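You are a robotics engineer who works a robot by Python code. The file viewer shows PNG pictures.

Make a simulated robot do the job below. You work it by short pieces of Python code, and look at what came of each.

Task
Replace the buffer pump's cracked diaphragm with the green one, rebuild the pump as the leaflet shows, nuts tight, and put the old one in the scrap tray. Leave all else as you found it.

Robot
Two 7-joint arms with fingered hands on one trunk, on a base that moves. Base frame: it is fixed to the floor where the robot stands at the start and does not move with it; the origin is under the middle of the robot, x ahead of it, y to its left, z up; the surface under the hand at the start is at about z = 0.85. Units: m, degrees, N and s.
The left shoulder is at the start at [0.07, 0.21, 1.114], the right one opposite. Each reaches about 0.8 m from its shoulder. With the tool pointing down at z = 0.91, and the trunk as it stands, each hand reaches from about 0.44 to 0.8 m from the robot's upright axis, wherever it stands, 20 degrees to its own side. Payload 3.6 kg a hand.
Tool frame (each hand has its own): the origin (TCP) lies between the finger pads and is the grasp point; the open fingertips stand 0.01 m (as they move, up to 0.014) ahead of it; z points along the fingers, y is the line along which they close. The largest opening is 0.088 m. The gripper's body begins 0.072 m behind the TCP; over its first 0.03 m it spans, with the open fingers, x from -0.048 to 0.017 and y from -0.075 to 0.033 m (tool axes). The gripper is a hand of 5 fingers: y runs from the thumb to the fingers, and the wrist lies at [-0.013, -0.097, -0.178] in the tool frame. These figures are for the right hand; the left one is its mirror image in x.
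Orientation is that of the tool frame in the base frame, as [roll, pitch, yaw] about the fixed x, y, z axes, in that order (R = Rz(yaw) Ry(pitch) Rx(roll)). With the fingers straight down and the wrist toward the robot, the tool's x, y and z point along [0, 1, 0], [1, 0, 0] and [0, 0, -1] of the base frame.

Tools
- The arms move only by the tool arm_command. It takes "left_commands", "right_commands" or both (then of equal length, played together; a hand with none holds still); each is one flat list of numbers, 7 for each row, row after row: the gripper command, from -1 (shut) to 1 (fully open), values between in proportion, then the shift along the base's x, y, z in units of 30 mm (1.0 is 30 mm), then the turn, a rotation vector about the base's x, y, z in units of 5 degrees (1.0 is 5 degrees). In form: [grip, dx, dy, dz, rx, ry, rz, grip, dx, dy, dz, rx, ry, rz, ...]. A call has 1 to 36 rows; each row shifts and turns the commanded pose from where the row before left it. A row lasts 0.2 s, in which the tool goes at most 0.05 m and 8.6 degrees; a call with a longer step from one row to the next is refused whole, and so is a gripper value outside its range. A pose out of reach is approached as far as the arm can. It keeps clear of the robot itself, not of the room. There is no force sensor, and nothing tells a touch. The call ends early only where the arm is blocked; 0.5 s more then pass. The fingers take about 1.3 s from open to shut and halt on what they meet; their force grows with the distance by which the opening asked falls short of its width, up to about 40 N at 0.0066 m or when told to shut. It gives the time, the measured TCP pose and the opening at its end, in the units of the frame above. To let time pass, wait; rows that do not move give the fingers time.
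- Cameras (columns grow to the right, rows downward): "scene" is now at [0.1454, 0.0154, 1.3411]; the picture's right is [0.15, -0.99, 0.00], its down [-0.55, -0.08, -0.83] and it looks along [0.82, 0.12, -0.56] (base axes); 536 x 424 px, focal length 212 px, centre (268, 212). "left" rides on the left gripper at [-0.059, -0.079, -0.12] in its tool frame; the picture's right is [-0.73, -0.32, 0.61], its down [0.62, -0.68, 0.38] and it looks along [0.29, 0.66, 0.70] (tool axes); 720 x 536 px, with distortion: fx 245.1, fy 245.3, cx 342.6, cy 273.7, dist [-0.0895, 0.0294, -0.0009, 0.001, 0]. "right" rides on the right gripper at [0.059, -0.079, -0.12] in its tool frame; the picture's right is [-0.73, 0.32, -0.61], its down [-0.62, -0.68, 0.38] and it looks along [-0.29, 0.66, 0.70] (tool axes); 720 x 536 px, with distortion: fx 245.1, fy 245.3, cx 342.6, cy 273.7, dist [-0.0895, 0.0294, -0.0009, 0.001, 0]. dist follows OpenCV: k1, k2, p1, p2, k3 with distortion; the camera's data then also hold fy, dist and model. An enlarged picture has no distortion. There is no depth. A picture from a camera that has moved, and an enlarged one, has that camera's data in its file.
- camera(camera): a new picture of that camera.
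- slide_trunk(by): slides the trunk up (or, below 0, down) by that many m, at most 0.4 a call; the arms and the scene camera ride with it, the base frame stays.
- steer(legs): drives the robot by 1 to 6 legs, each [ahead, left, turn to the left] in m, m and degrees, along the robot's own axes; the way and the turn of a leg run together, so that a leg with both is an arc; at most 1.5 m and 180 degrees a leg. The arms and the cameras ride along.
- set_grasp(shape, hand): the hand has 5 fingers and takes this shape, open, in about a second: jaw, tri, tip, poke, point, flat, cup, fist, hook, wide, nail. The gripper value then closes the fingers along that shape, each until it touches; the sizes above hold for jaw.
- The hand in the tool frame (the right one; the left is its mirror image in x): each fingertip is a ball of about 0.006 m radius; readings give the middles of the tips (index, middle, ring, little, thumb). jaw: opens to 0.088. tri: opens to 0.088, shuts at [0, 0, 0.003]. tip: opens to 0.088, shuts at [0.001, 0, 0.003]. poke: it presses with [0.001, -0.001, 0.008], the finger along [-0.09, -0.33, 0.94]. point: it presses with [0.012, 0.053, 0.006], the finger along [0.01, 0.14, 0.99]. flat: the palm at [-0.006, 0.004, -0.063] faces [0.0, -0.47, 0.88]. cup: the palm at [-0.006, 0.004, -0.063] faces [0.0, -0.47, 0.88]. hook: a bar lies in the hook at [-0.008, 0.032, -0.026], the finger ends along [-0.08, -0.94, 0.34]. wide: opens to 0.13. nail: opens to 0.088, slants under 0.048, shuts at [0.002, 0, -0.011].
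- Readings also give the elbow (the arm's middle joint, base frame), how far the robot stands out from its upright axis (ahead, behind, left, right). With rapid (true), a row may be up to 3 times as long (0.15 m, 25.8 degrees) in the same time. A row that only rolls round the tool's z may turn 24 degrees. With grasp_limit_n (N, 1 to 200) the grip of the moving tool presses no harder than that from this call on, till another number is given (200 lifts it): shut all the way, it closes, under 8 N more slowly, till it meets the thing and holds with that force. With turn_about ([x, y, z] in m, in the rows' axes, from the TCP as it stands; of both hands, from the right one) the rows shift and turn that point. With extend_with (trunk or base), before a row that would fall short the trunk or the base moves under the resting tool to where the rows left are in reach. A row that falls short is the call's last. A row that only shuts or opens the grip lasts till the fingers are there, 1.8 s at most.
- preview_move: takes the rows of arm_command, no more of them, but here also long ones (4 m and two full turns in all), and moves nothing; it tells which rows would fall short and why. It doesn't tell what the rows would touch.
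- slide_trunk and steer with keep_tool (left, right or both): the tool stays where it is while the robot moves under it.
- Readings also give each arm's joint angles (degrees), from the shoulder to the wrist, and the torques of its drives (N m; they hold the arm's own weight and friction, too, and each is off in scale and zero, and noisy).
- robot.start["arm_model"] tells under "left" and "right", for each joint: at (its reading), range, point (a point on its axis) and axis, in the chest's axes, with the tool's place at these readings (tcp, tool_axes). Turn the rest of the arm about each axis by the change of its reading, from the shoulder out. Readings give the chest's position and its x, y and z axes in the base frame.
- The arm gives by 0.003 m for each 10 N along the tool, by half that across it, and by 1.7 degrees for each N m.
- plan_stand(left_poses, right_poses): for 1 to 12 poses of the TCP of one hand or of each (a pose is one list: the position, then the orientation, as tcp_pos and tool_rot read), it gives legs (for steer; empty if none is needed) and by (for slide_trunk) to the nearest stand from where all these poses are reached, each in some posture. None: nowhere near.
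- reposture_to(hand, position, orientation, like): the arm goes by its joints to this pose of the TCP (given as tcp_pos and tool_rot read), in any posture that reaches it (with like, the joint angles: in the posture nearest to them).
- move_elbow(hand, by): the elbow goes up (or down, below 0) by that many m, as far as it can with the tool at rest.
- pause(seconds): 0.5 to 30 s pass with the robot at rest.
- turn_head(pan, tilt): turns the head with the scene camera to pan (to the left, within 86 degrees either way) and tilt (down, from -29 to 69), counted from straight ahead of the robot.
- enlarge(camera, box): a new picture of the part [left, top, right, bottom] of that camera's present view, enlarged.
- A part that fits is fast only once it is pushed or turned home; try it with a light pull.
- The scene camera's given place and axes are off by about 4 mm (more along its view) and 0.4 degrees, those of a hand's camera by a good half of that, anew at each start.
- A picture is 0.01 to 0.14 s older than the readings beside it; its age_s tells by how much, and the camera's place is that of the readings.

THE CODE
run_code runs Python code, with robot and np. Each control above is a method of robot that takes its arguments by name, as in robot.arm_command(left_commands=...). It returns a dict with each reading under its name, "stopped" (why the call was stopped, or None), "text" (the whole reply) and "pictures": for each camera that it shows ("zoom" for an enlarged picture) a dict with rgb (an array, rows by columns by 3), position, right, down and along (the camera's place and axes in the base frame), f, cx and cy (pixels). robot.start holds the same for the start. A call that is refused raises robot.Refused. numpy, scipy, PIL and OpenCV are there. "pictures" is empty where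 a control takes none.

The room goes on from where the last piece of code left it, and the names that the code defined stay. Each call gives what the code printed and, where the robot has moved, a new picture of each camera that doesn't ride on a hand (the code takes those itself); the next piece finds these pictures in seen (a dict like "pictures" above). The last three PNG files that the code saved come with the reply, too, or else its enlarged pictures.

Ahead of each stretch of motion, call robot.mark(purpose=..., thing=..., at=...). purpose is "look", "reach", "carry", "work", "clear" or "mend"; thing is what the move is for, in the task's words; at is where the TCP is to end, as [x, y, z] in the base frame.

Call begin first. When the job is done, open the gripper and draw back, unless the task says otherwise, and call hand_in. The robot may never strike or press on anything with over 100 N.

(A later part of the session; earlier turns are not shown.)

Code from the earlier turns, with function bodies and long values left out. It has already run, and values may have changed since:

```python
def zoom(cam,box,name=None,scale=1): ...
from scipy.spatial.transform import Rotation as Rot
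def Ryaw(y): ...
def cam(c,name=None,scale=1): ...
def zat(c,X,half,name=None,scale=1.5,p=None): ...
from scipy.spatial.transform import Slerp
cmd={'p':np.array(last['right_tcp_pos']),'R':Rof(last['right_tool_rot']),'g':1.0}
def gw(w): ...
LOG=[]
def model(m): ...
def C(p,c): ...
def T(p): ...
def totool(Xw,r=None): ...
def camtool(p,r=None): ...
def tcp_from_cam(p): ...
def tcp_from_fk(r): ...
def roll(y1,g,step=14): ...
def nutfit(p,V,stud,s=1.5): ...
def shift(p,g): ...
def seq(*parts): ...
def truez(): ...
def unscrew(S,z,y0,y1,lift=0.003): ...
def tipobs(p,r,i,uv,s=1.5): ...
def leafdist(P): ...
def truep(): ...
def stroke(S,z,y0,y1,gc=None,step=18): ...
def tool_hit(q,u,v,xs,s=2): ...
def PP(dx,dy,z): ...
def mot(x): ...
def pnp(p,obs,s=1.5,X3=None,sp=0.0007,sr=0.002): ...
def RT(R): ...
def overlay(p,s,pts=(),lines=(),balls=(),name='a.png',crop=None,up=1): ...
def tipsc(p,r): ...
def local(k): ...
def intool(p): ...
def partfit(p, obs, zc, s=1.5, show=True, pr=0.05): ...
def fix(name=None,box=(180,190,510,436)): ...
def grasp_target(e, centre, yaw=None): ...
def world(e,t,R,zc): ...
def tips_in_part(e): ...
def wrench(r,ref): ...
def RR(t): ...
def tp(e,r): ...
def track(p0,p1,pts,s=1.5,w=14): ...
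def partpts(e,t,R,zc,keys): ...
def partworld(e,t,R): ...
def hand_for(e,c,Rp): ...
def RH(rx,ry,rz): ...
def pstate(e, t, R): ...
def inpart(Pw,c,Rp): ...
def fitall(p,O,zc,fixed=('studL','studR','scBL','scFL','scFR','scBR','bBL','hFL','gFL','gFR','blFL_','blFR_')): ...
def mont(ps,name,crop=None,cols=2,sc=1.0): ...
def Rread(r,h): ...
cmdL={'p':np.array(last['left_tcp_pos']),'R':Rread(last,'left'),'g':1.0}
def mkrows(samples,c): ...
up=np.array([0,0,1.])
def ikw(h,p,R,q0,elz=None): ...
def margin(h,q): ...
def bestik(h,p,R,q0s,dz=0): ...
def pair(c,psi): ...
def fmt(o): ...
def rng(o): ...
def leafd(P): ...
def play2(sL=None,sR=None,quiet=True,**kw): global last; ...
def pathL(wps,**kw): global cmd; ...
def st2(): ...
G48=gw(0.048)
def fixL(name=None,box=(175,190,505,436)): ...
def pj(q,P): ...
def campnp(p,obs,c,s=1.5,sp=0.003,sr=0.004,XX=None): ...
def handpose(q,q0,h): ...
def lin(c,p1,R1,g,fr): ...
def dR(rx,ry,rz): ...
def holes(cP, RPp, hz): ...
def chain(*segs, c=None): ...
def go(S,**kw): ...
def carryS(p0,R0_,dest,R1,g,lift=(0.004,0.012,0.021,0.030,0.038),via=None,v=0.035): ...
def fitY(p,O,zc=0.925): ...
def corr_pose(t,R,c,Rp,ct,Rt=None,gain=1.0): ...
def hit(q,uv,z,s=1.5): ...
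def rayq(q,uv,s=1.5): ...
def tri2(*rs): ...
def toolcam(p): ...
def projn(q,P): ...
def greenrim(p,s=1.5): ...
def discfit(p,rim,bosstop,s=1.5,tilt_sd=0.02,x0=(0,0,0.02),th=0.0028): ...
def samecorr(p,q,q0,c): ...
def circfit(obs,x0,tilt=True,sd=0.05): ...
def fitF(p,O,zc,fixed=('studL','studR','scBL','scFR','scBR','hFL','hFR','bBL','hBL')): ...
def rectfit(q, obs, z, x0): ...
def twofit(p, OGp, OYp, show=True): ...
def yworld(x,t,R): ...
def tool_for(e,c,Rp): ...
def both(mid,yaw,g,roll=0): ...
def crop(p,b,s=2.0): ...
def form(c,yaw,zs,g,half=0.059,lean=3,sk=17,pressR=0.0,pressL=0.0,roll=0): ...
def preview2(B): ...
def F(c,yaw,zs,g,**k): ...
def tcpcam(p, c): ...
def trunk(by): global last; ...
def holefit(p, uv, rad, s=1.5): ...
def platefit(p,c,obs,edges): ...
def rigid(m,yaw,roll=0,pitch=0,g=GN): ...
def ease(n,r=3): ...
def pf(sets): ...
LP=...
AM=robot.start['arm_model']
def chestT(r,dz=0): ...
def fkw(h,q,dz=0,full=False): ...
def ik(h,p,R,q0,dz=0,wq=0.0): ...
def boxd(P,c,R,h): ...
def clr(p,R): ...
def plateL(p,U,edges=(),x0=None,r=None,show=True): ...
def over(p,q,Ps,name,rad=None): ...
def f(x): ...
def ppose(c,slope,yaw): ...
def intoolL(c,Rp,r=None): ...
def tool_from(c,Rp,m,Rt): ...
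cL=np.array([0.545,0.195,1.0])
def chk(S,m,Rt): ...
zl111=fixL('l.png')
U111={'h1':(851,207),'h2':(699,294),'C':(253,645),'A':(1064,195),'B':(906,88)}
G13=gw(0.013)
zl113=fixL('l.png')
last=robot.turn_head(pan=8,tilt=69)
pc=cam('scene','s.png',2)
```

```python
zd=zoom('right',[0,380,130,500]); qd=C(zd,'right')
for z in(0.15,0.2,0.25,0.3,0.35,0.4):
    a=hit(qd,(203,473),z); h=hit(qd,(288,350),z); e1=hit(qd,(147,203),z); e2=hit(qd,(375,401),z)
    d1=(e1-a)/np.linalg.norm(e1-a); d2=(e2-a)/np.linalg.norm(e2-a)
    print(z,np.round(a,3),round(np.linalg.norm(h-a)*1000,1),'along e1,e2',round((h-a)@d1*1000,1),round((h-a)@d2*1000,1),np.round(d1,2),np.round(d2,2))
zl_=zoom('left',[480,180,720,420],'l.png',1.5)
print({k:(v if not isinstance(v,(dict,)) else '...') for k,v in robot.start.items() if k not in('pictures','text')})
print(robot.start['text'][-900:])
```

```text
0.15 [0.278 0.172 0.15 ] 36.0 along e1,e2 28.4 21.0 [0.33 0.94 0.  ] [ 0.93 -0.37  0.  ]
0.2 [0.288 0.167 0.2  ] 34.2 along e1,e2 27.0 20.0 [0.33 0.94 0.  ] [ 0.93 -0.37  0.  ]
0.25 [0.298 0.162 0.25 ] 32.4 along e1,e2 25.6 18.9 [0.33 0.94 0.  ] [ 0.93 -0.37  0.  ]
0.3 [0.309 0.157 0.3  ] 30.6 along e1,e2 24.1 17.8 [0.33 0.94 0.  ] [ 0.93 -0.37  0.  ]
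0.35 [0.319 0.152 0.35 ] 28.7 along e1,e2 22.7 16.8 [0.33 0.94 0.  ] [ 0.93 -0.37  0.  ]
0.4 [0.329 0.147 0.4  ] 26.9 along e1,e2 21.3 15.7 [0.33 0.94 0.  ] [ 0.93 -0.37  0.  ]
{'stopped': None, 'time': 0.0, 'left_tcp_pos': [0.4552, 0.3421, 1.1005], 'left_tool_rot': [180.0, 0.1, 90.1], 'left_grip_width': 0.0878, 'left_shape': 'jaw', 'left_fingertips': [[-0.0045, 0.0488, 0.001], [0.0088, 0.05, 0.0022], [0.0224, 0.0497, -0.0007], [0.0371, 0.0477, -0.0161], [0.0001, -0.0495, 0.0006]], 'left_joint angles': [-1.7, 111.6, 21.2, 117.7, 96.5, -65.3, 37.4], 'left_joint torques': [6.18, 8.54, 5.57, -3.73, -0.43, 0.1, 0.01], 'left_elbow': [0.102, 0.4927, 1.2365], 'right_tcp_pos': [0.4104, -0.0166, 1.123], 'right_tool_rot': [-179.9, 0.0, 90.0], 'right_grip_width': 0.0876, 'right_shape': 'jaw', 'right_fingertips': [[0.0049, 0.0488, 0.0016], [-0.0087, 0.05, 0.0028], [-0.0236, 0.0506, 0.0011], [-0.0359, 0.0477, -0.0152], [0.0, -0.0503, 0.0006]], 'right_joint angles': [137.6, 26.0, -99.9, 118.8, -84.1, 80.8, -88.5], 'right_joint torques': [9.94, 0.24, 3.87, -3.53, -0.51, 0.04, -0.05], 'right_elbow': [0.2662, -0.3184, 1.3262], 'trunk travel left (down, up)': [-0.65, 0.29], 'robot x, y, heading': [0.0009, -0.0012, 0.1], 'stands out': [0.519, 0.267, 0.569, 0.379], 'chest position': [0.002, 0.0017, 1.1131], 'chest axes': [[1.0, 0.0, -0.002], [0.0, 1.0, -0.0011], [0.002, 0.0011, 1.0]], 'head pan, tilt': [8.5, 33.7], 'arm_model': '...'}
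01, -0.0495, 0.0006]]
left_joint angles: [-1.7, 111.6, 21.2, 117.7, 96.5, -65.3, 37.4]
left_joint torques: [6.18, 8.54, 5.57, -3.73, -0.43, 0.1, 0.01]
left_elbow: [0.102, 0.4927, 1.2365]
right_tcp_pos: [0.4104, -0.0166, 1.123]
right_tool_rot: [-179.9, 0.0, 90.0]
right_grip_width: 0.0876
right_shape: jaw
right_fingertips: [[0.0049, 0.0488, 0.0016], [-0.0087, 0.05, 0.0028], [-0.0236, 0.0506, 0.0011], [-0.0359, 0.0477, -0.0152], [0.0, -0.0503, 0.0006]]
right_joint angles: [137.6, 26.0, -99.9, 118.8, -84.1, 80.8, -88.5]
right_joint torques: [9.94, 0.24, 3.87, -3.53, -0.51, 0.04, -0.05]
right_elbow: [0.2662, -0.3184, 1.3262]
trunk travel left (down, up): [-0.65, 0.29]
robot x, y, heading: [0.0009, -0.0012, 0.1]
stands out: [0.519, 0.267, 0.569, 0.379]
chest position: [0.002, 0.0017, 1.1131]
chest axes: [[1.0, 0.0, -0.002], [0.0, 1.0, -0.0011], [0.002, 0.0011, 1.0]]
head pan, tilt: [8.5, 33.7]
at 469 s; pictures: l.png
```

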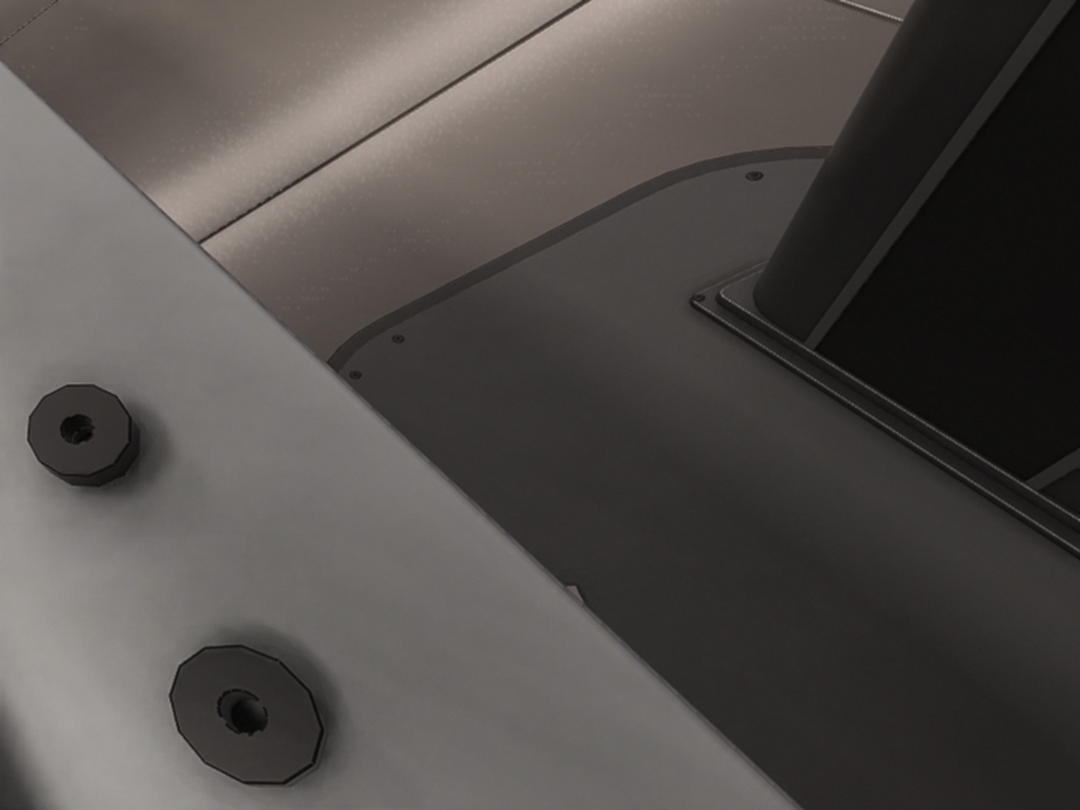

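```python
qL_=C(zl_,'left'); P,e=tri2(rayq(qd,(203,473)),rayq(qL_,(576,585))); print('corner',P,e)
ZD=P[2]-0.0057; base=np.array(last['robot x, y, heading'][:2])
for nm,u in(('column corner',(692,303)),('column front',(1080,552)),('screw',(755,176)),('screw',(398,339)),('screw',(355,375)),('side edge',(520,250)),('corner edge',(330,362))):
    print(nm,np.round(hit(qL_,u,ZD)[:2]-base,3))
print('plate corner',np.round(P[:2]-base,3))
for u in((731,717),(785,755),(822,790)): print('right cam',np.round(hit(qd,u,ZD)[:2]-base,3))
a=hit(qd,(203,473),P[2]); e1=hit(qd,(147,203),P[2])-a; e2=hit(qd,(375,401),P[2])-a; h=hit(qd,(288,350),P[2])-a
e1/=np.linalg.norm(e1); e2/=np.linalg.norm(e2); print(h@e1,h@e2,e1,e2); cD=a+0.0775*e1+0.0199*e2; print('centre',cD,np.round(cD[:2]-base,3))
```

```text
corner [0.2996 0.1606 0.2642] [1.66, 1.66]
column corner [-0.05  -0.117]
column front [-0.05  0.09]
screw [-0.148 -0.18 ]
screw [ 0.101 -0.193]
screw [ 0.146 -0.182]
side edge [-0.013 -0.213]
corner edge [ 0.152 -0.203]
plate corner [0.147 0.021]
right cam [ 0.182 -0.148]
right cam [ 0.184 -0.171]
right cam [ 0.184 -0.188]
0.025165034138644432 0.018600070867742603 [0.3348 0.9423 0.    ] [ 0.9297 -0.3682  0.    ]
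centre [0.3457 0.2262 0.2642] [0.193 0.086]
at 469 s; pictures: none, as the robot has not moved
```

```python
def ask(h,p,R,g=None):
    c=cmdL if h=='left' else cmd
    r=robot.preview_move(**{h+'_commands':mkrows([(np.array(p,float),R,c['g'])],c)})
    return r['text'].split('\n')[0]
bx,by=base
for yaw in(0,-90):
    for z in(0.40,0.33,0.30,0.28,0.26):
        print(yaw,z,ask('left',[bx+0.2,by+0.12,z],Ryaw(yaw)))
for z in(0.1,0.0): print('floor',ask('left',[bx+0.45,by+0.1,z],Ryaw(0)))
```

```text
0 0.4 left hand would fall short: row 1 (row 1: the arm is stretched; short by 0.234 m and 32.0 degrees; the last pose is in reach with the trunk moved by -0.3 m; with extend_with the robot looks for a place from which the rows are in reach)
0 0.33 left hand would fall short: row 1 (row 1: the arm is stretched; short by 0.31 m and 38.0 degrees; the last pose is in reach with the trunk moved by -0.35 m; with extend_with the robot looks for a place from which the rows are in reach)
0 0.3 left hand would fall short: row 1 (row 1: the arm is stretched; short by 0.342 m and 41.0 degrees; the last pose is in reach with the trunk moved by -0.4 m; with extend_with the robot looks for a place from which the rows are in reach)
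0 0.28 left hand would fall short: row 1 (row 1: the arm is stretched; short by 0.364 m and 42.0 degrees; the last pose is in reach with the trunk moved by -0.4 m; with extend_with the robot looks for a place from which the rows are in reach)
0 0.26 left hand would fall short: row 1 (row 1: the arm is stretched; short by 0.385 m and 44.0 degrees; no clear posture reaches the last pose from here; with extend_with the robot looks for a place from which the rows are in reach)
-90 0.4 left hand would fall short: row 1 (row 1: the arm is stretched; short by 0.262 m and 3.0 degrees; the last pose is in reach with the trunk moved by -0.3 m; with extend_with the robot looks for a place from which the rows are in reach)
-90 0.33 left hand would fall short: row 1 (row 1: the arm is stretched; short by 0.339 m and 3.0 degrees; the last pose is in reach with the trunk moved by -0.35 m; with extend_with the robot looks for a place from which the rows are in reach)
-90 0.3 left hand would fall short: row 1 (row 1: the arm is stretched; short by 0.372 m and 3.0 degrees; the last pose is in reach with the trunk moved by -0.4 m; with extend_with the robot looks for a place from which the rows are in reach)
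-90 0.28 left hand would fall short: row 1 (row 1: the arm is stretched; short by 0.392 m and 3.0 degrees; the last pose is in reach with the trunk moved by -0.4 m; with extend_with the robot looks for a place from which the rows are in reach)
-90 0.26 left hand would fall short: row 1 (row 1: the arm is stretched; short by 0.414 m and 3.0 degrees; no clear posture reaches the last pose from here; with extend_with the robot looks for a place from which the rows are in reach)
floor left hand would fall short: row 1 (row 1: the arm is stretched; short by 0.592 m and 57.0 degrees; the last pose is in reach with the trunk moved by -0.65 m; with extend_with the robot looks for a place from which the rows are in reach)
floor left hand would fall short: row 1 (row 1: the arm is stretched; short by 0.693 m and 59.0 degrees; the last pose is in reach with the trunk moved by -0.75 m; with extend_with the robot looks for a place from which the rows are in reach)
at 469 s; pictures: scene
```

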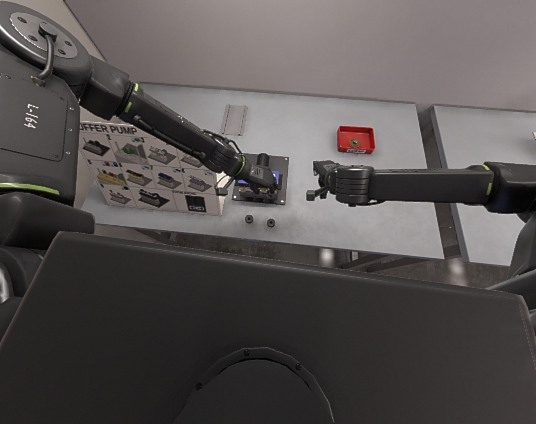

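```python
def okp(h,p,R,g=None):
    c=cmdL if h=='left' else cmd
    t=robot.preview_move(**{h+'_commands':mkrows([(np.array(p,float),R,c['g'] if g is None else g)],c)})['text'].split('\n')[0]
    return ('last pose is in reach' in t) or ('every row' in t)
def bis(f,lo,hi,n=6):
    for _ in range(n):
        m=(lo+hi)/2
        if f(m): hi=m
        else: lo=m
    return hi
print('left jaw min z',bis(lambda z:okp('left',[bx+0.16,by+0.08,z],Ryaw(-90)),0.25,0.29))
print('right nail min z',bis(lambda z:okp('right',[bx+0.16,by-0.02,z],Ryaw(90)),0.23,0.29))
print('left min x at z .24, y .12',bis(lambda x:okp('left',[bx+x,by+0.12,0.245],Ryaw(-90)),0.15,0.40))
print('left min x at z .24, y .0',bis(lambda x:okp('left',[bx+x,by+0.0,0.245],Ryaw(-90)),0.15,0.40))
```

```text
left jaw min z 0.260625
right nail min z 0.24875
left min x at z .24, y .12 0.26328125
left min x at z .24, y .0 0.2828125
at 469 s; pictures: scene
```

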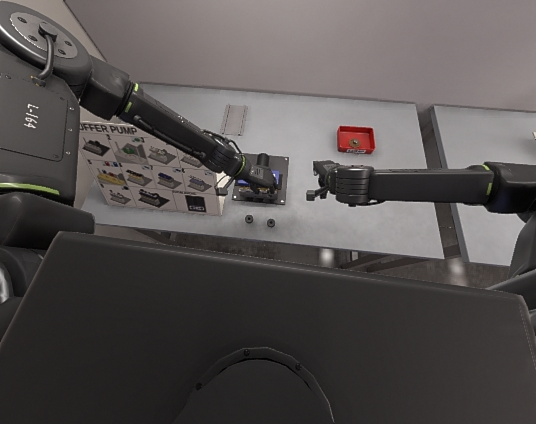

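```python
zc=last['chest position'][2]
def F2(c,yaw,z,g=G48,half=0.061,sk=17): return form(c,yaw,z,g,half=half,lean=0,sk=sk)
def seg2(A,B,n):
    out=[]
    for f in np.linspace(0,1,n+1)[1:]:
        out.append(tuple((a[0]+(b[0]-a[0])*f,Slerp([0,1],Rot.from_matrix([a[1],b[1]]))(f).as_matrix(),b[2]) for a,b in zip(A,B)))
    return out
cur=((cmdL['p'],cmdL['R'],cmdL['g']),(cmd['p'],cmd['R'],cmd['g']))
for drop in(0.45,0.52,0.58,0.64):
    zs=zc-drop
    A=F2(base+[0.42,0.086],-8,zc-0.40); Bq=F2(base+[0.193,0.086],-20,zs+0.06); Cq=F2(base+[0.193,0.086],-20,zs); D=F2(base+[0.465,0.08],1.3,zc-0.38)
    B=seg2(cur,A,8)+seg2(A,Bq,10)+seg2(Bq,Cq,2)+seg2(Cq,Bq,2)+seg2(Bq,D,10)
    print(drop,[l for l in preview2(B).split('\n') if 'fingertips' not in l])
for drop in(0.45,0.52,0.58,0.64):
    Cq=F2(base+[0.193,0.086],-20,zc-drop)
    for h,k,q0 in(('left',0,[80,44,-125,112,16,-46,94]),('right',1,last['right_joint angles'])):
        q,e=ik(h,Cq[k][0],Cq[k][1],np.array(q0,float),wq=0.004); print(drop,h,np.round(q),round(e,1),np.round(fkw(h,q,0,True)[2][3]-np.r_[base,zc],2))
```

```text
0.45 ['left hand would fall short: row 17, 18 (row 17: joint 4 at its end (1 is at the shoulder); short by 0.006 m and 0.0 degrees; another posture of the arm reaches the last pose; with extend_with the robot looks for a place from which the rows are in reach)', 'right hand would fall short: row 15, 16, 17, 18, 20 (row 15: joint 2, 6 at its end (1 is at the shoulder); short by 0.014 m and 1.0 degrees; another posture of the arm reaches the last pose; with extend_with the robot looks for a place from which the rows are in reach)']
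0.52 ['right hand would fall short: row 15, 16, 17, 18, 19 (row 15: joint 3, 6 at its end (1 is at the shoulder); short by 0.026 m and 1.0 degrees; another posture of the arm reaches the last pose; with extend_with the robot looks for a place from which the rows are in reach)']
0.58 ['right hand would fall short: row 14, 15, 16, 17, 18 (row 14: joint 3, 6 at its end (1 is at the shoulder); short by 0.01 m and 1.0 degrees; another posture of the arm reaches the last pose; with extend_with the robot looks for a place from which the rows are in reach)']
0.64 ['right hand would fall short: row 14, 15, 16, 17, 18 (row 14: joint 3, 6 at its end (1 is at the shoulder); short by 0.01 m and 1.0 degrees; another posture of the arm reaches the last pose; with extend_with the robot looks for a place from which the rows are in reach)']
0.45 left [  36.   63. -113.  134.  -24.  -52.   79.] 0.0 [ 0.16  0.47 -0.14]
0.45 right [  78.  -23. -147.  120. -141.   81.  -12.] 33.9 [ 0.33 -0.08 -0.08]
0.52 left [  31.   56. -113.  118.  -31.  -47.   87.] 0.0 [ 0.16  0.45 -0.17]
0.52 right [  61.  -15. -147.  105. -150.   81.  -25.] 35.6 [ 0.31 -0.12 -0.16]
0.58 left [  27.   49. -112.  104.  -38.  -43.   96.] 0.0 [ 0.16  0.42 -0.2 ]
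0.58 right [  47.   -9. -147.   90. -164.   81.  -31.] 23.4 [ 0.27 -0.15 -0.22]
0.64 left [  24.   41. -112.   87.  -46.  -38.  107.] 0.0 [ 0.16  0.39 -0.23]
0.64 right [  35.  -13. -147.   70. -164.   80.  -35.] 15.8 [ 0.22 -0.13 -0.26]
at 469 s; pictures: scene
```

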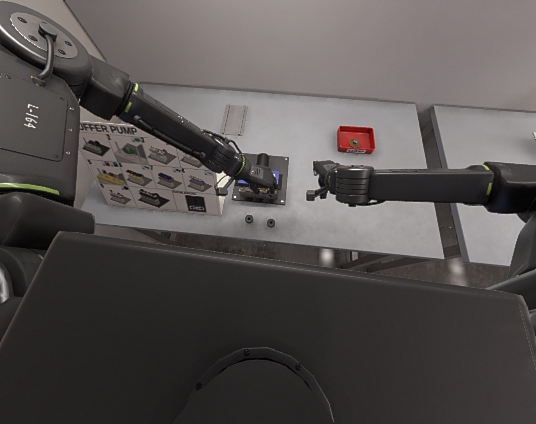

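```python
rng=np.random.default_rng(0)
def sols(h,p,R,n=14,dz=0):
    lo,hi=np.array(AM[h]['range']).T; out=[]
    for _ in range(n):
        q,e=ik(h,p,R,lo+(hi-lo)*rng.uniform(0.1,0.9,7),dz)
        if e<0.5 and not any(np.abs(q-o).max()<25 for o in out): out.append(q)
    return out
def margin(h,q): lo,hi=np.array(AM[h]['range']).T; return np.minimum(q-lo,hi-q).min()
for drop in(0.58,):
  for (x,y,yaw) in((0.175,0.035,5),(0.19,-0.03,25),(0.19,-0.05,25),(0.21,-0.05,25)):
    for q in sols('right',np.r_[base+[x,y],zc-drop],Ryaw(yaw)):
        print(drop,x,y,yaw,np.round(q),round(margin('right',q)),np.round(fkw('right',q,0,True)[2][3]-np.r_[base,zc],2))
print('pump')
for q in sols('right',np.r_[base+[0.465,0.025],zc-0.39],Ryaw(25)): print(np.round(q),round(margin('right',q)),np.round(fkw('right',q,0,True)[2][3]-np.r_[base,zc],2))
print('pump, robot 8 cm further left')
for q in sols('right',np.r_[base+[0.465,-0.055],zc-0.39],Ryaw(25)): print(np.round(q),round(margin('right',q)),np.round(fkw('right',q,0,True)[2][3]-np.r_[base,zc],2))
```

```text
0.58 0.175 0.035 5 [ -24.    7.  -57.   91.  125.   55. -108.] 26 [-0.05 -0.22 -0.29]
0.58 0.175 0.035 5 [-25.   6. -55.  91. -55. -54.  72.] 27 [-0.05 -0.22 -0.29]
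0.58 0.19 -0.03 25 [-27.  19. -47. 101. -34. -39.  43.] 39 [-0.05 -0.29 -0.27]
0.58 0.19 -0.05 25 [-29.  21. -43. 103. -32. -36.  40.] 37 [-0.06 -0.3  -0.27]
0.58 0.19 -0.05 25 [  -0.   34.  -83.  103.  146.   54. -104.] 18 [ 0.07 -0.36 -0.27]
0.58 0.19 -0.05 25 [ -7.  33. -74. 103. -35. -50.  70.] 31 [ 0.04 -0.36 -0.27]
0.58 0.21 -0.05 25 [ -9.  31. -67. 102. -32. -47.  63.] 34 [ 0.03 -0.35 -0.28]
0.58 0.21 -0.05 25 [-32.  13. -34. 102. -23. -33.  23.] 34 [-0.07 -0.27 -0.27]
pump
[  68.   21. -104.  101.   27.  -60.   77.] 21 [ 0.34 -0.3  -0.12]
[ 34.  18. -63. 101.  14. -72.  41.] 9 [ 0.24 -0.28 -0.24]
[  77.   19. -115.  102. -151.   55.  -94.] 13 [ 0.35 -0.29 -0.08]
pump, robot 8 cm further left
[ 43.  35. -74. 109.  23. -63.  50.] 18 [ 0.25 -0.37 -0.19]
[  74.   34. -111.  109.   26.  -52.   78.] 29 [ 0.32 -0.36 -0.09]
[  67.   36. -103.  109. -154.   55. -108.] 10 [ 0.31 -0.37 -0.11]
at 469 s; pictures: none, as the robot has not moved
```

```python
def drive(legs,**kw):
    global last
    b0=np.array(last['robot x, y, heading']); last=robot.steer(legs=legs,**kw); LOG.append(last); b1=np.array(last['robot x, y, heading'])
    if last['stopped']: print(last['text'])
    D=Rot.from_euler('z',b1[2]-b0[2],degrees=True).as_matrix()
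    for c in(cmd,cmdL):
        c['p']=np.r_[b1[:2],0]+D@(c['p']-np.r_[b0[:2],0]); c['R']=D@c['R']
    print('base',b0,'->',b1,'t',last['time'])
robot.mark(purpose='mend',thing='steel clamp plate',at=[0.065,0.28,0.33])
drive([[-0.30,0,0]]); st2()
pb=cam('right','r.png',1.5); pa=cam('left','l.png',1.5)
```

```text
base [ 0.1523  0.1399 -0.5   ] -> [-0.1513  0.1405 -0.3   ] t 471.4
left 471.4 [0.2455, 0.1942, 0.9833] -cmd [ 5.   0.5 -1.2] rot [-0.   0.2  0.5] w 0.0125 [[-4.8, 12.5, 3.1], [-0.4, -13.1, 2.5]] [95.4, 28.7, -143.9, 107.7, 22.8, 1.9, 52.7]
right 471.4 [0.2742, 0.0435, 1.0278] -cmd [ 7.5  1.4 -2.2] rot [0.2 0.1 0.4] w 0.0479 [[0.1, 29.0, -11.0], [0.1, -31.6, -11.1]] [73.3, 45.4, -109.1, 126.7, -157.9, 65.9, -93.9]
at 471 s; pictures: scene, r.png, l.png
```

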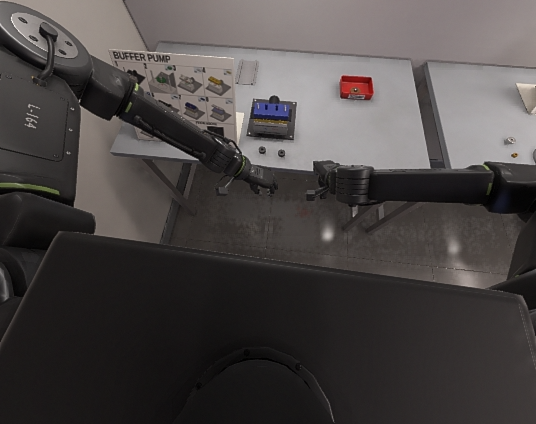

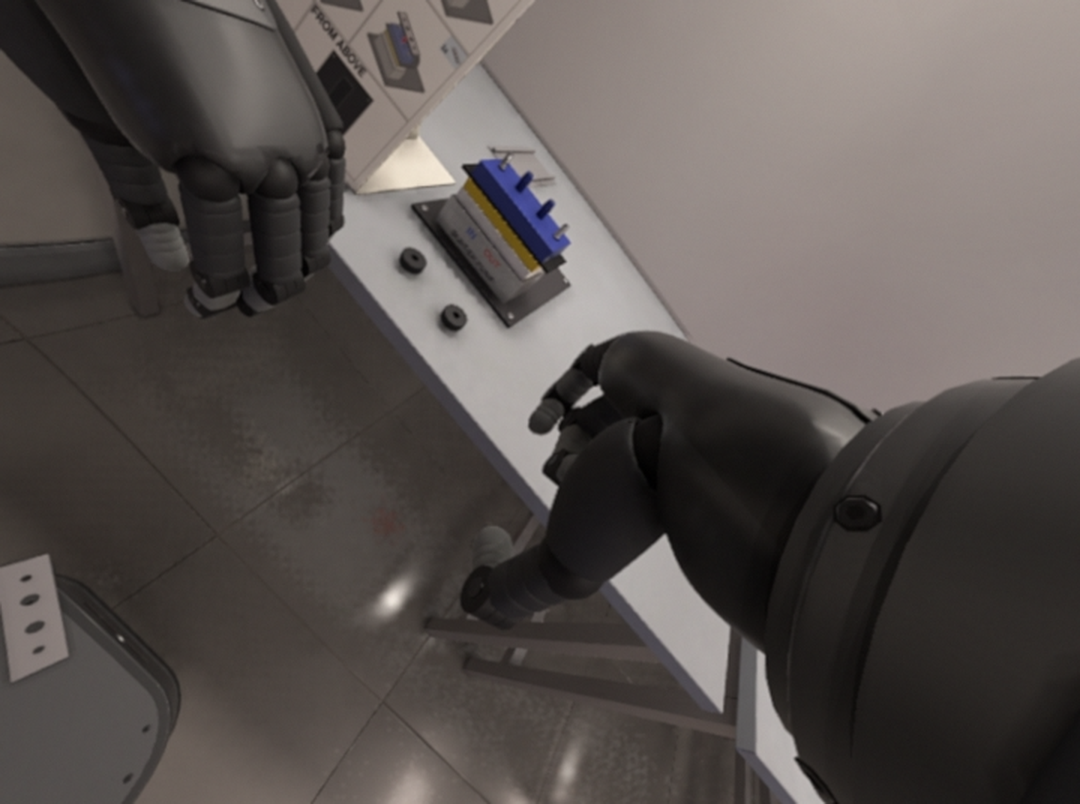

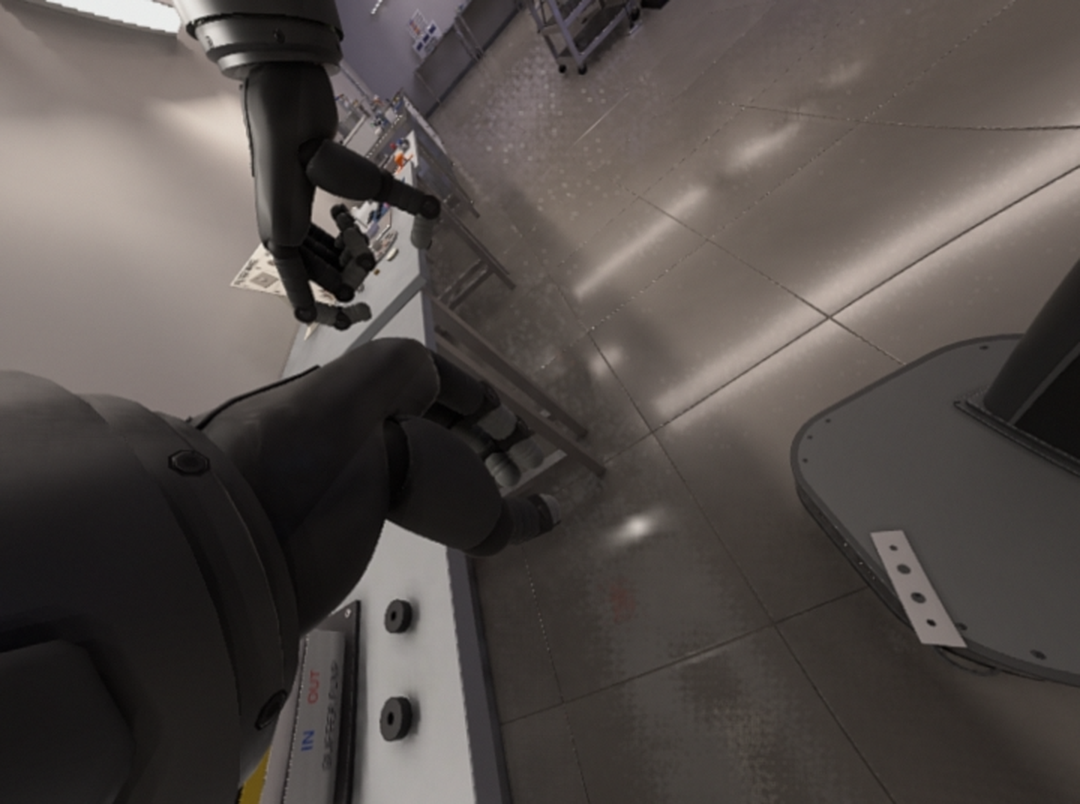

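```python
def resync(offL,offR):
    for h,c,o in(('left',cmdL,offL),('right',cmd,offR)):
        c['p']=np.array(last[h+'_tcp_pos'])-np.array(o)/1000; c['R']=Rread(last,h)
resync((0.8,0.7,-0.5),(1.5,-1.0,-2.0))
zl120=zoom('left',[550,335,700,465],'l.png',1.5); zr120=zoom('right',[0,350,140,480],'r.png',1.5); print(last['chest position'],last['chest axes'])
```

```text
[-0.1438, 0.1404, 1.3796] [[1.0, -0.0001, -0.0036], [0.0001, 1.0, 0.0002], [0.0036, -0.0002, 1.0]]
at 471 s; pictures: l.png, r.png
```

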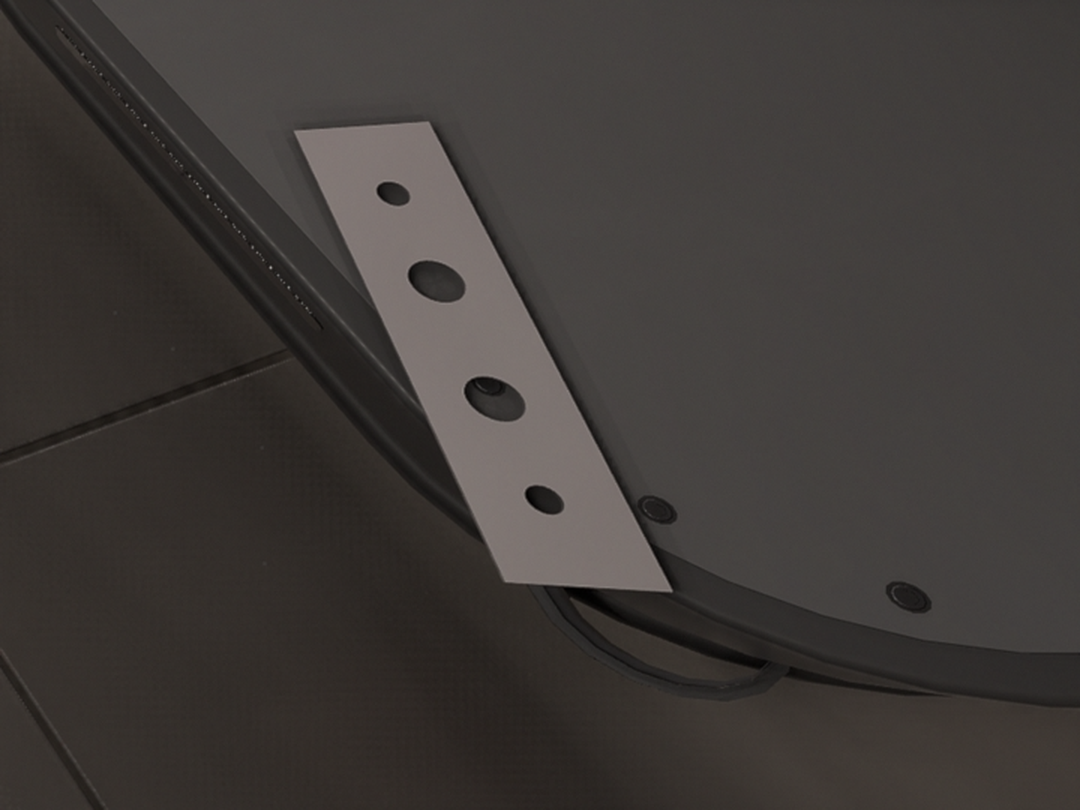

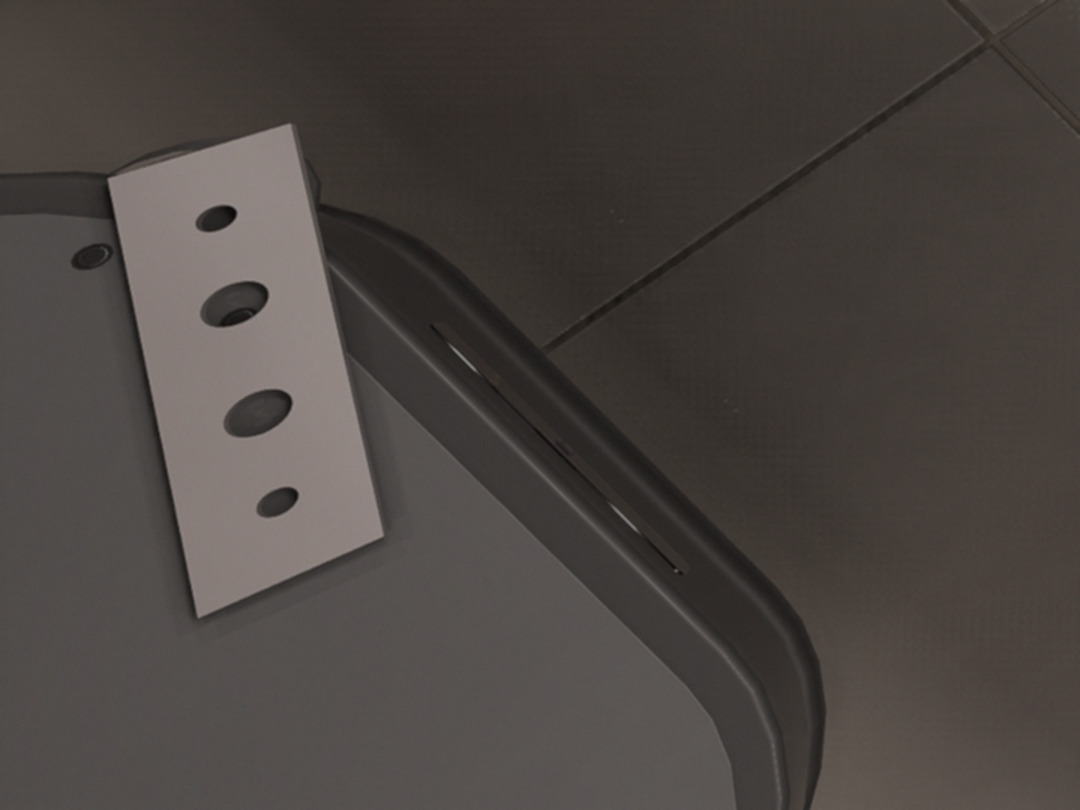

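```python
qa=C(zl120,'left'); qb=C(zr120,'right'); base=np.array(last['chest position'][:2])
UA={'A':(505,582),'B':(672,592),'C':(295,130),'D':(429,122),'h1':(544,499),'h2':(494,398),'h3':(436,281),'h4':(393,193)}
UB={'A':(290,124),'B':(108,178),'C':(383,536),'D':(197,616),'h1':(216,217),'h2':(234,304),'h3':(257,413),'h4':(277,502)}
for nm,q,U in(('L',qa,UA),('R',qb,UB)):
    obs=[(LP[k],u) for k,u in U.items()]
    print(nm,min(((rectfit(q,obs,z,[0.05,0.22,-20]),round(z,4)) for z in np.arange(0.23,0.28,0.001)),key=lambda a:a[0][1]))
print([np.round(tri2(rayq(qa,UA[k]),rayq(qb,UB[k]))[0],4) for k in 'ABCD'])
ZDk=0.25; xd,_=rectfit(qa,[(LP[k],u) for k,u in UA.items()],ZDk+0.0057,[0.05,0.22,-20]); RD=Rot.from_euler('z',xd[2],degrees=True).as_matrix(); cD=np.r_[xd[:2],ZDk]
print('centre rel base',cD[:2]-base,xd[2])
for nm,pts in(('top edge',[(100,0),(230,145),(370,300),(660,548),(740,584),(850,620),(950,645),(1080,652)]),('outer',[(700,615),(800,660),(950,695),(1080,706)])):
    print(nm,[ (np.round((hit(qa,u,ZDk)[:2]-base)*1000).tolist(),np.round(((hit(qa,u,ZDk)-cD)@RD)[:2]*1000).tolist()) for u in pts])
print('screws',[np.round(((hit(qa,u,ZDk)-cD)@RD)[:2]*1000).tolist() for u in((657,509),(908,597),(488,385))])
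```

```text
L ((array([  0.0446,   0.2306, -19.3469]), np.float64(0.47486430027027554)), np.float64(0.256))
R ((array([  0.0424,   0.2298, -19.4193]), np.float64(0.5042422319284918)), np.float64(0.256))
[array([0.0873, 0.2975, 0.2499]), array([0.0499, 0.3107, 0.2515]), array([0.0355, 0.1501, 0.2509]), array([-0.0016,  0.1638,  0.2528])]
centre rel base [0.1883 0.0902] -19.33989418479878
top edge [([201.0, -63.0], [63.0, -140.0]), ([202.0, 6.0], [41.0, -75.0]), ([203.0, 70.0], [20.0, -14.0]), ([188.0, 159.0], [-23.0, 65.0]), ([178.0, 173.0], [-37.0, 74.0]), ([161.0, 187.0], [-57.0, 82.0]), ([146.0, 198.0], [-76.0, 88.0]), ([122.0, 206.0], [-101.0, 87.0])]
outer [([193.0, 177.0], [-24.0, 84.0]), ([180.0, 193.0], [-42.0, 95.0]), ([156.0, 208.0], [-69.0, 101.0]), ([133.0, 217.0], [-94.0, 101.0])]
screws [[-27.0, 53.0], [-73.0, 75.0], [-1.0, 15.0]]
at 471 s; pictures: none, as the robot has not moved
```

```python
t=np.array(last['right_tcp_pos']); zl121=zat('left',t+0.025*up,62,'l.png'); zr121=zoom('right',[320,255,410,400],'r.png',1.5)
```

```text
at 471 s; pictures: l.png, r.png
```

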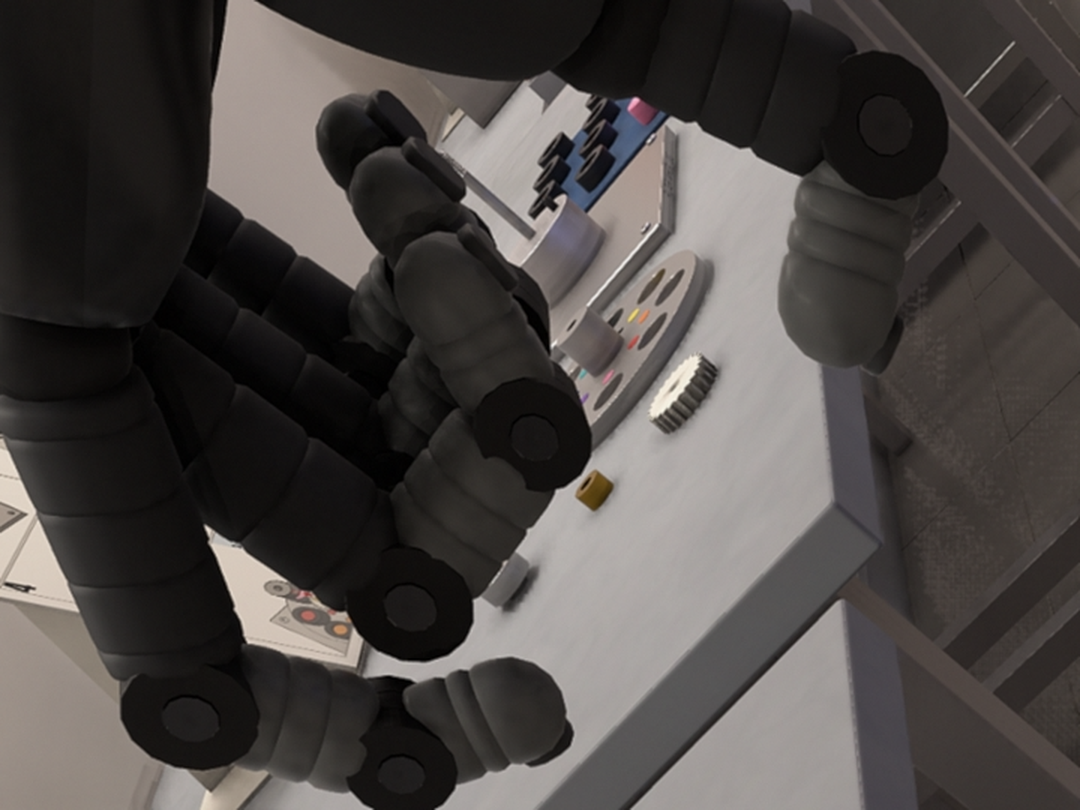

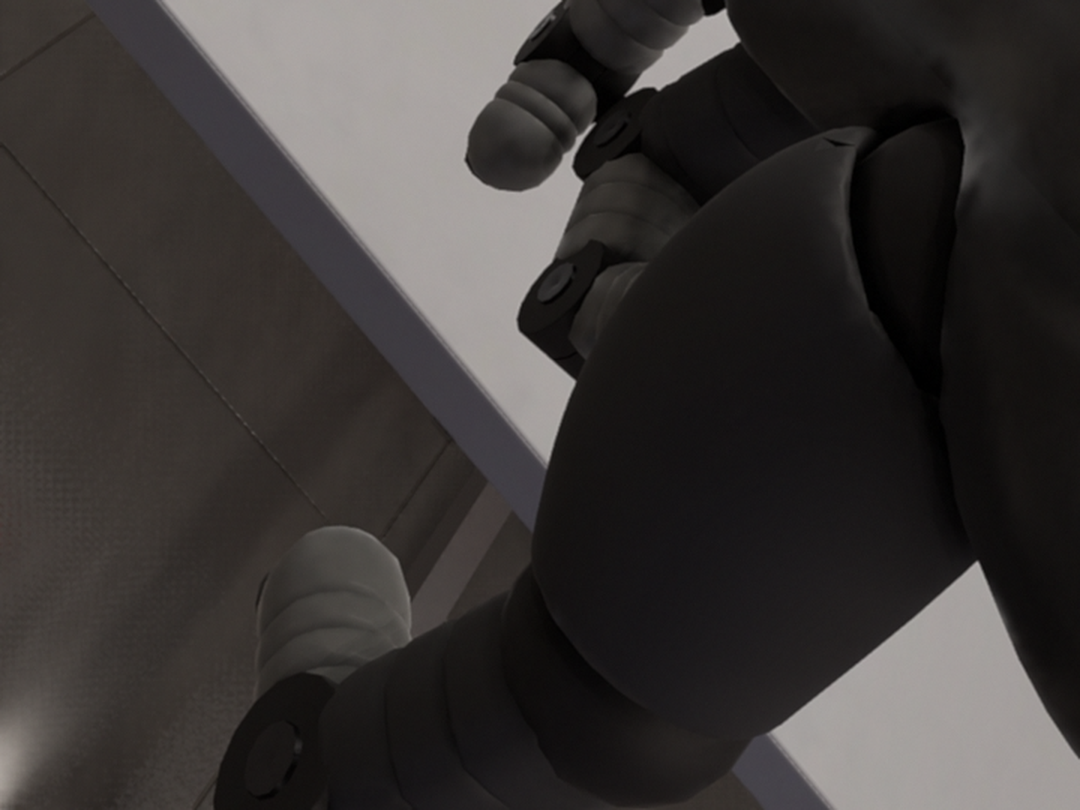

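```python
qa=C(zl121,'left'); qb=C(zr121,'right'); t=np.array(last['right_tcp_pos']); R=Rread(last,'right')
for k,a,b in(('index ball',(516,708),(514,140)),('index DIP',(402,773),(540,35)),('middle PIP',(410,606),(614,132)),('middle DIP',(534,436),(556,280)),('thumb IP',(885,123),(273,758)),('thumb ball',(838,308),(336,597))):
    P,e=tri2(rayq(qa,a),rayq(qb,b)); print(k,np.round((P-t)@R*1000,1),e)
o,d=rayq(qa,(190,716)); o=(o-t)@R; d=d@R; print('index PIP',np.round((o+d*(0.011-o[0])/d[0])*1000,1))
print(np.round(np.array(last['right_fingertips'])*1000,1))
```

```text
index ball [  1.2  28.2 -10.5] [0.77, 0.77]
index DIP [  5.9  40.6 -16.1] [0.05, 0.05]
middle PIP [ -3.   26.2 -24.6] [0.37, 0.37]
middle DIP [ -0.9   2.  -25.8] [0.55, 0.55]
thumb IP [  5.5 -48.8 -18.9] [0.37, 0.37]
thumb ball [  0.7 -31.3  -9.9] [0.44, 0.44]
index PIP [ 11.   46.6 -36.8]
[[  0.1  29.  -11. ]
 [ -6.4  -2.7 -39.8]
 [-21.2  -6.4 -47.3]
 [-29.6  -7.2 -51.9]
 [  0.1 -31.6 -11.1]]
at 471 s; pictures: none, as the robot has not moved
```

```python
zc=last['chest position'][2]; base=np.array(last['chest position'][:2])
pRw=np.r_[base+[0.27,-0.08],zc-0.48]; RRw=Ryaw(30)
qq,e=ik('right',pRw,RRw,np.array([15.,40,-75,115,-10,-52,60]),wq=0.003); print(np.round(qq),e)
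pLw=np.r_[base+[0.215,0.11],zc-0.50]; RLw=Ryaw(-60)
sL=pathL([(pLw,RLw,G48)],v=0.03)
print(robot.preview_move(left_commands=mkrows(sL,cmdL))['text'][:200])
robot.mark(purpose='mend',thing='steel clamp plate',at=[float(v) for v in np.round(pRw,3)])
last=robot.reposture_to(hand='right',position=[float(v) for v in pRw],orientation=[float(v) for v in Rot.from_matrix(RRw).as_euler('xyz',degrees=True)],like=[float(v) for v in qq]); LOG.append(last)
cmd['p'],cmd['R']=pRw.copy(),RRw.copy(); print(last['stopped']); st2()
```

```text
[  8.  46. -74. 123. -11. -57.  56.] 0.00045098345070878026
every row is in reach
left fingertips at the last pose, as now bent (base frame): [[0.073, 0.239, 0.876], [0.086, 0.246, 0.876], [0.099, 0.253, 0.879], [0.11, 0.257, 0.889], [0.065, 0.263, 0.876]]
None
left 474.9 [0.2442, 0.1948, 0.9833] -cmd [-0.5  1.3 -0.5] rot [0. 0. 0.] w 0.0125 [[-4.8, 12.5, 3.1], [-0.4, -13.1, 2.5]] [95.3, 28.6, -143.9, 107.5, 22.8, 2.1, 52.7]
right 474.9 [0.1266, 0.0595, 0.8994] -cmd [ 0.4 -0.9 -0.2] rot [ 0.  -0.2  0. ] w 0.0479 [[-0.1, 29.6, -11.0], [0.1, -31.6, -11.1]] [8.1, 45.7, -73.6, 123.4, -10.9, -57.0, 56.2]
at 475 s; pictures: scene
```

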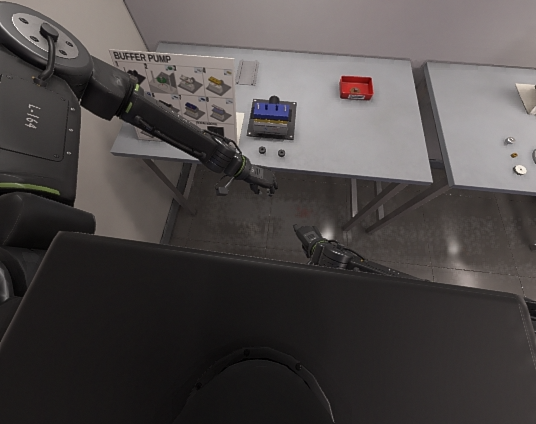

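```python
robot.mark(purpose='mend',thing='steel clamp plate',at=[0.071,0.25,0.33])
play2(sL=sL)
last=robot.set_grasp(shape='tip',hand='left'); cmdL['g']=1.0
last=robot.set_grasp(shape='tip',hand='right'); LOG.append(last); cmd['g']=1.0
trunk(-0.40); trunk(-0.15); st2(); print(last['chest position'],last['robot x, y, heading'])
zl122=fixL('l.png'); z122=zat('right',cD+0.02*up,130,'r.png'); print(np.round(np.array(last['left_fingertips'])*1000,1).tolist())
```

```text
chest rose -0.4001
chest rose -0.14900000000000002
left 486.9 [0.0707, 0.2518, 0.3311] -cmd [-0.5  1.4  1.5] rot [ 0.1  0.  -0.2] w 0.0866 [[0.5, 48.1, 2.0], [1.0, -50.3, 0.8]] [43.7, 53.9, -118.8, 122.3, -15.7, -35.6, 62.2]
right 486.9 [0.1246, 0.0614, 0.3517] -cmd [-1.6  1.   2.1] rot [-0.1 -0.3  0. ] w 0.0859 [[-0.5, 49.9, 2.1], [0.1, -49.3, 1.0]] [9.3, 45.9, -74.9, 123.7, -10.9, -57.3, 57.0]
[-0.1476, 0.1406, 0.8298] [-0.1513, 0.1405, -0.3]
[[0.5, 48.1, 2.0], [8.1, -2.7, -39.1], [20.9, -6.1, -47.4], [32.0, -7.4, -51.5], [1.0, -50.3, 0.8]]
at 487 s; pictures: scene, l.png, r.png
```

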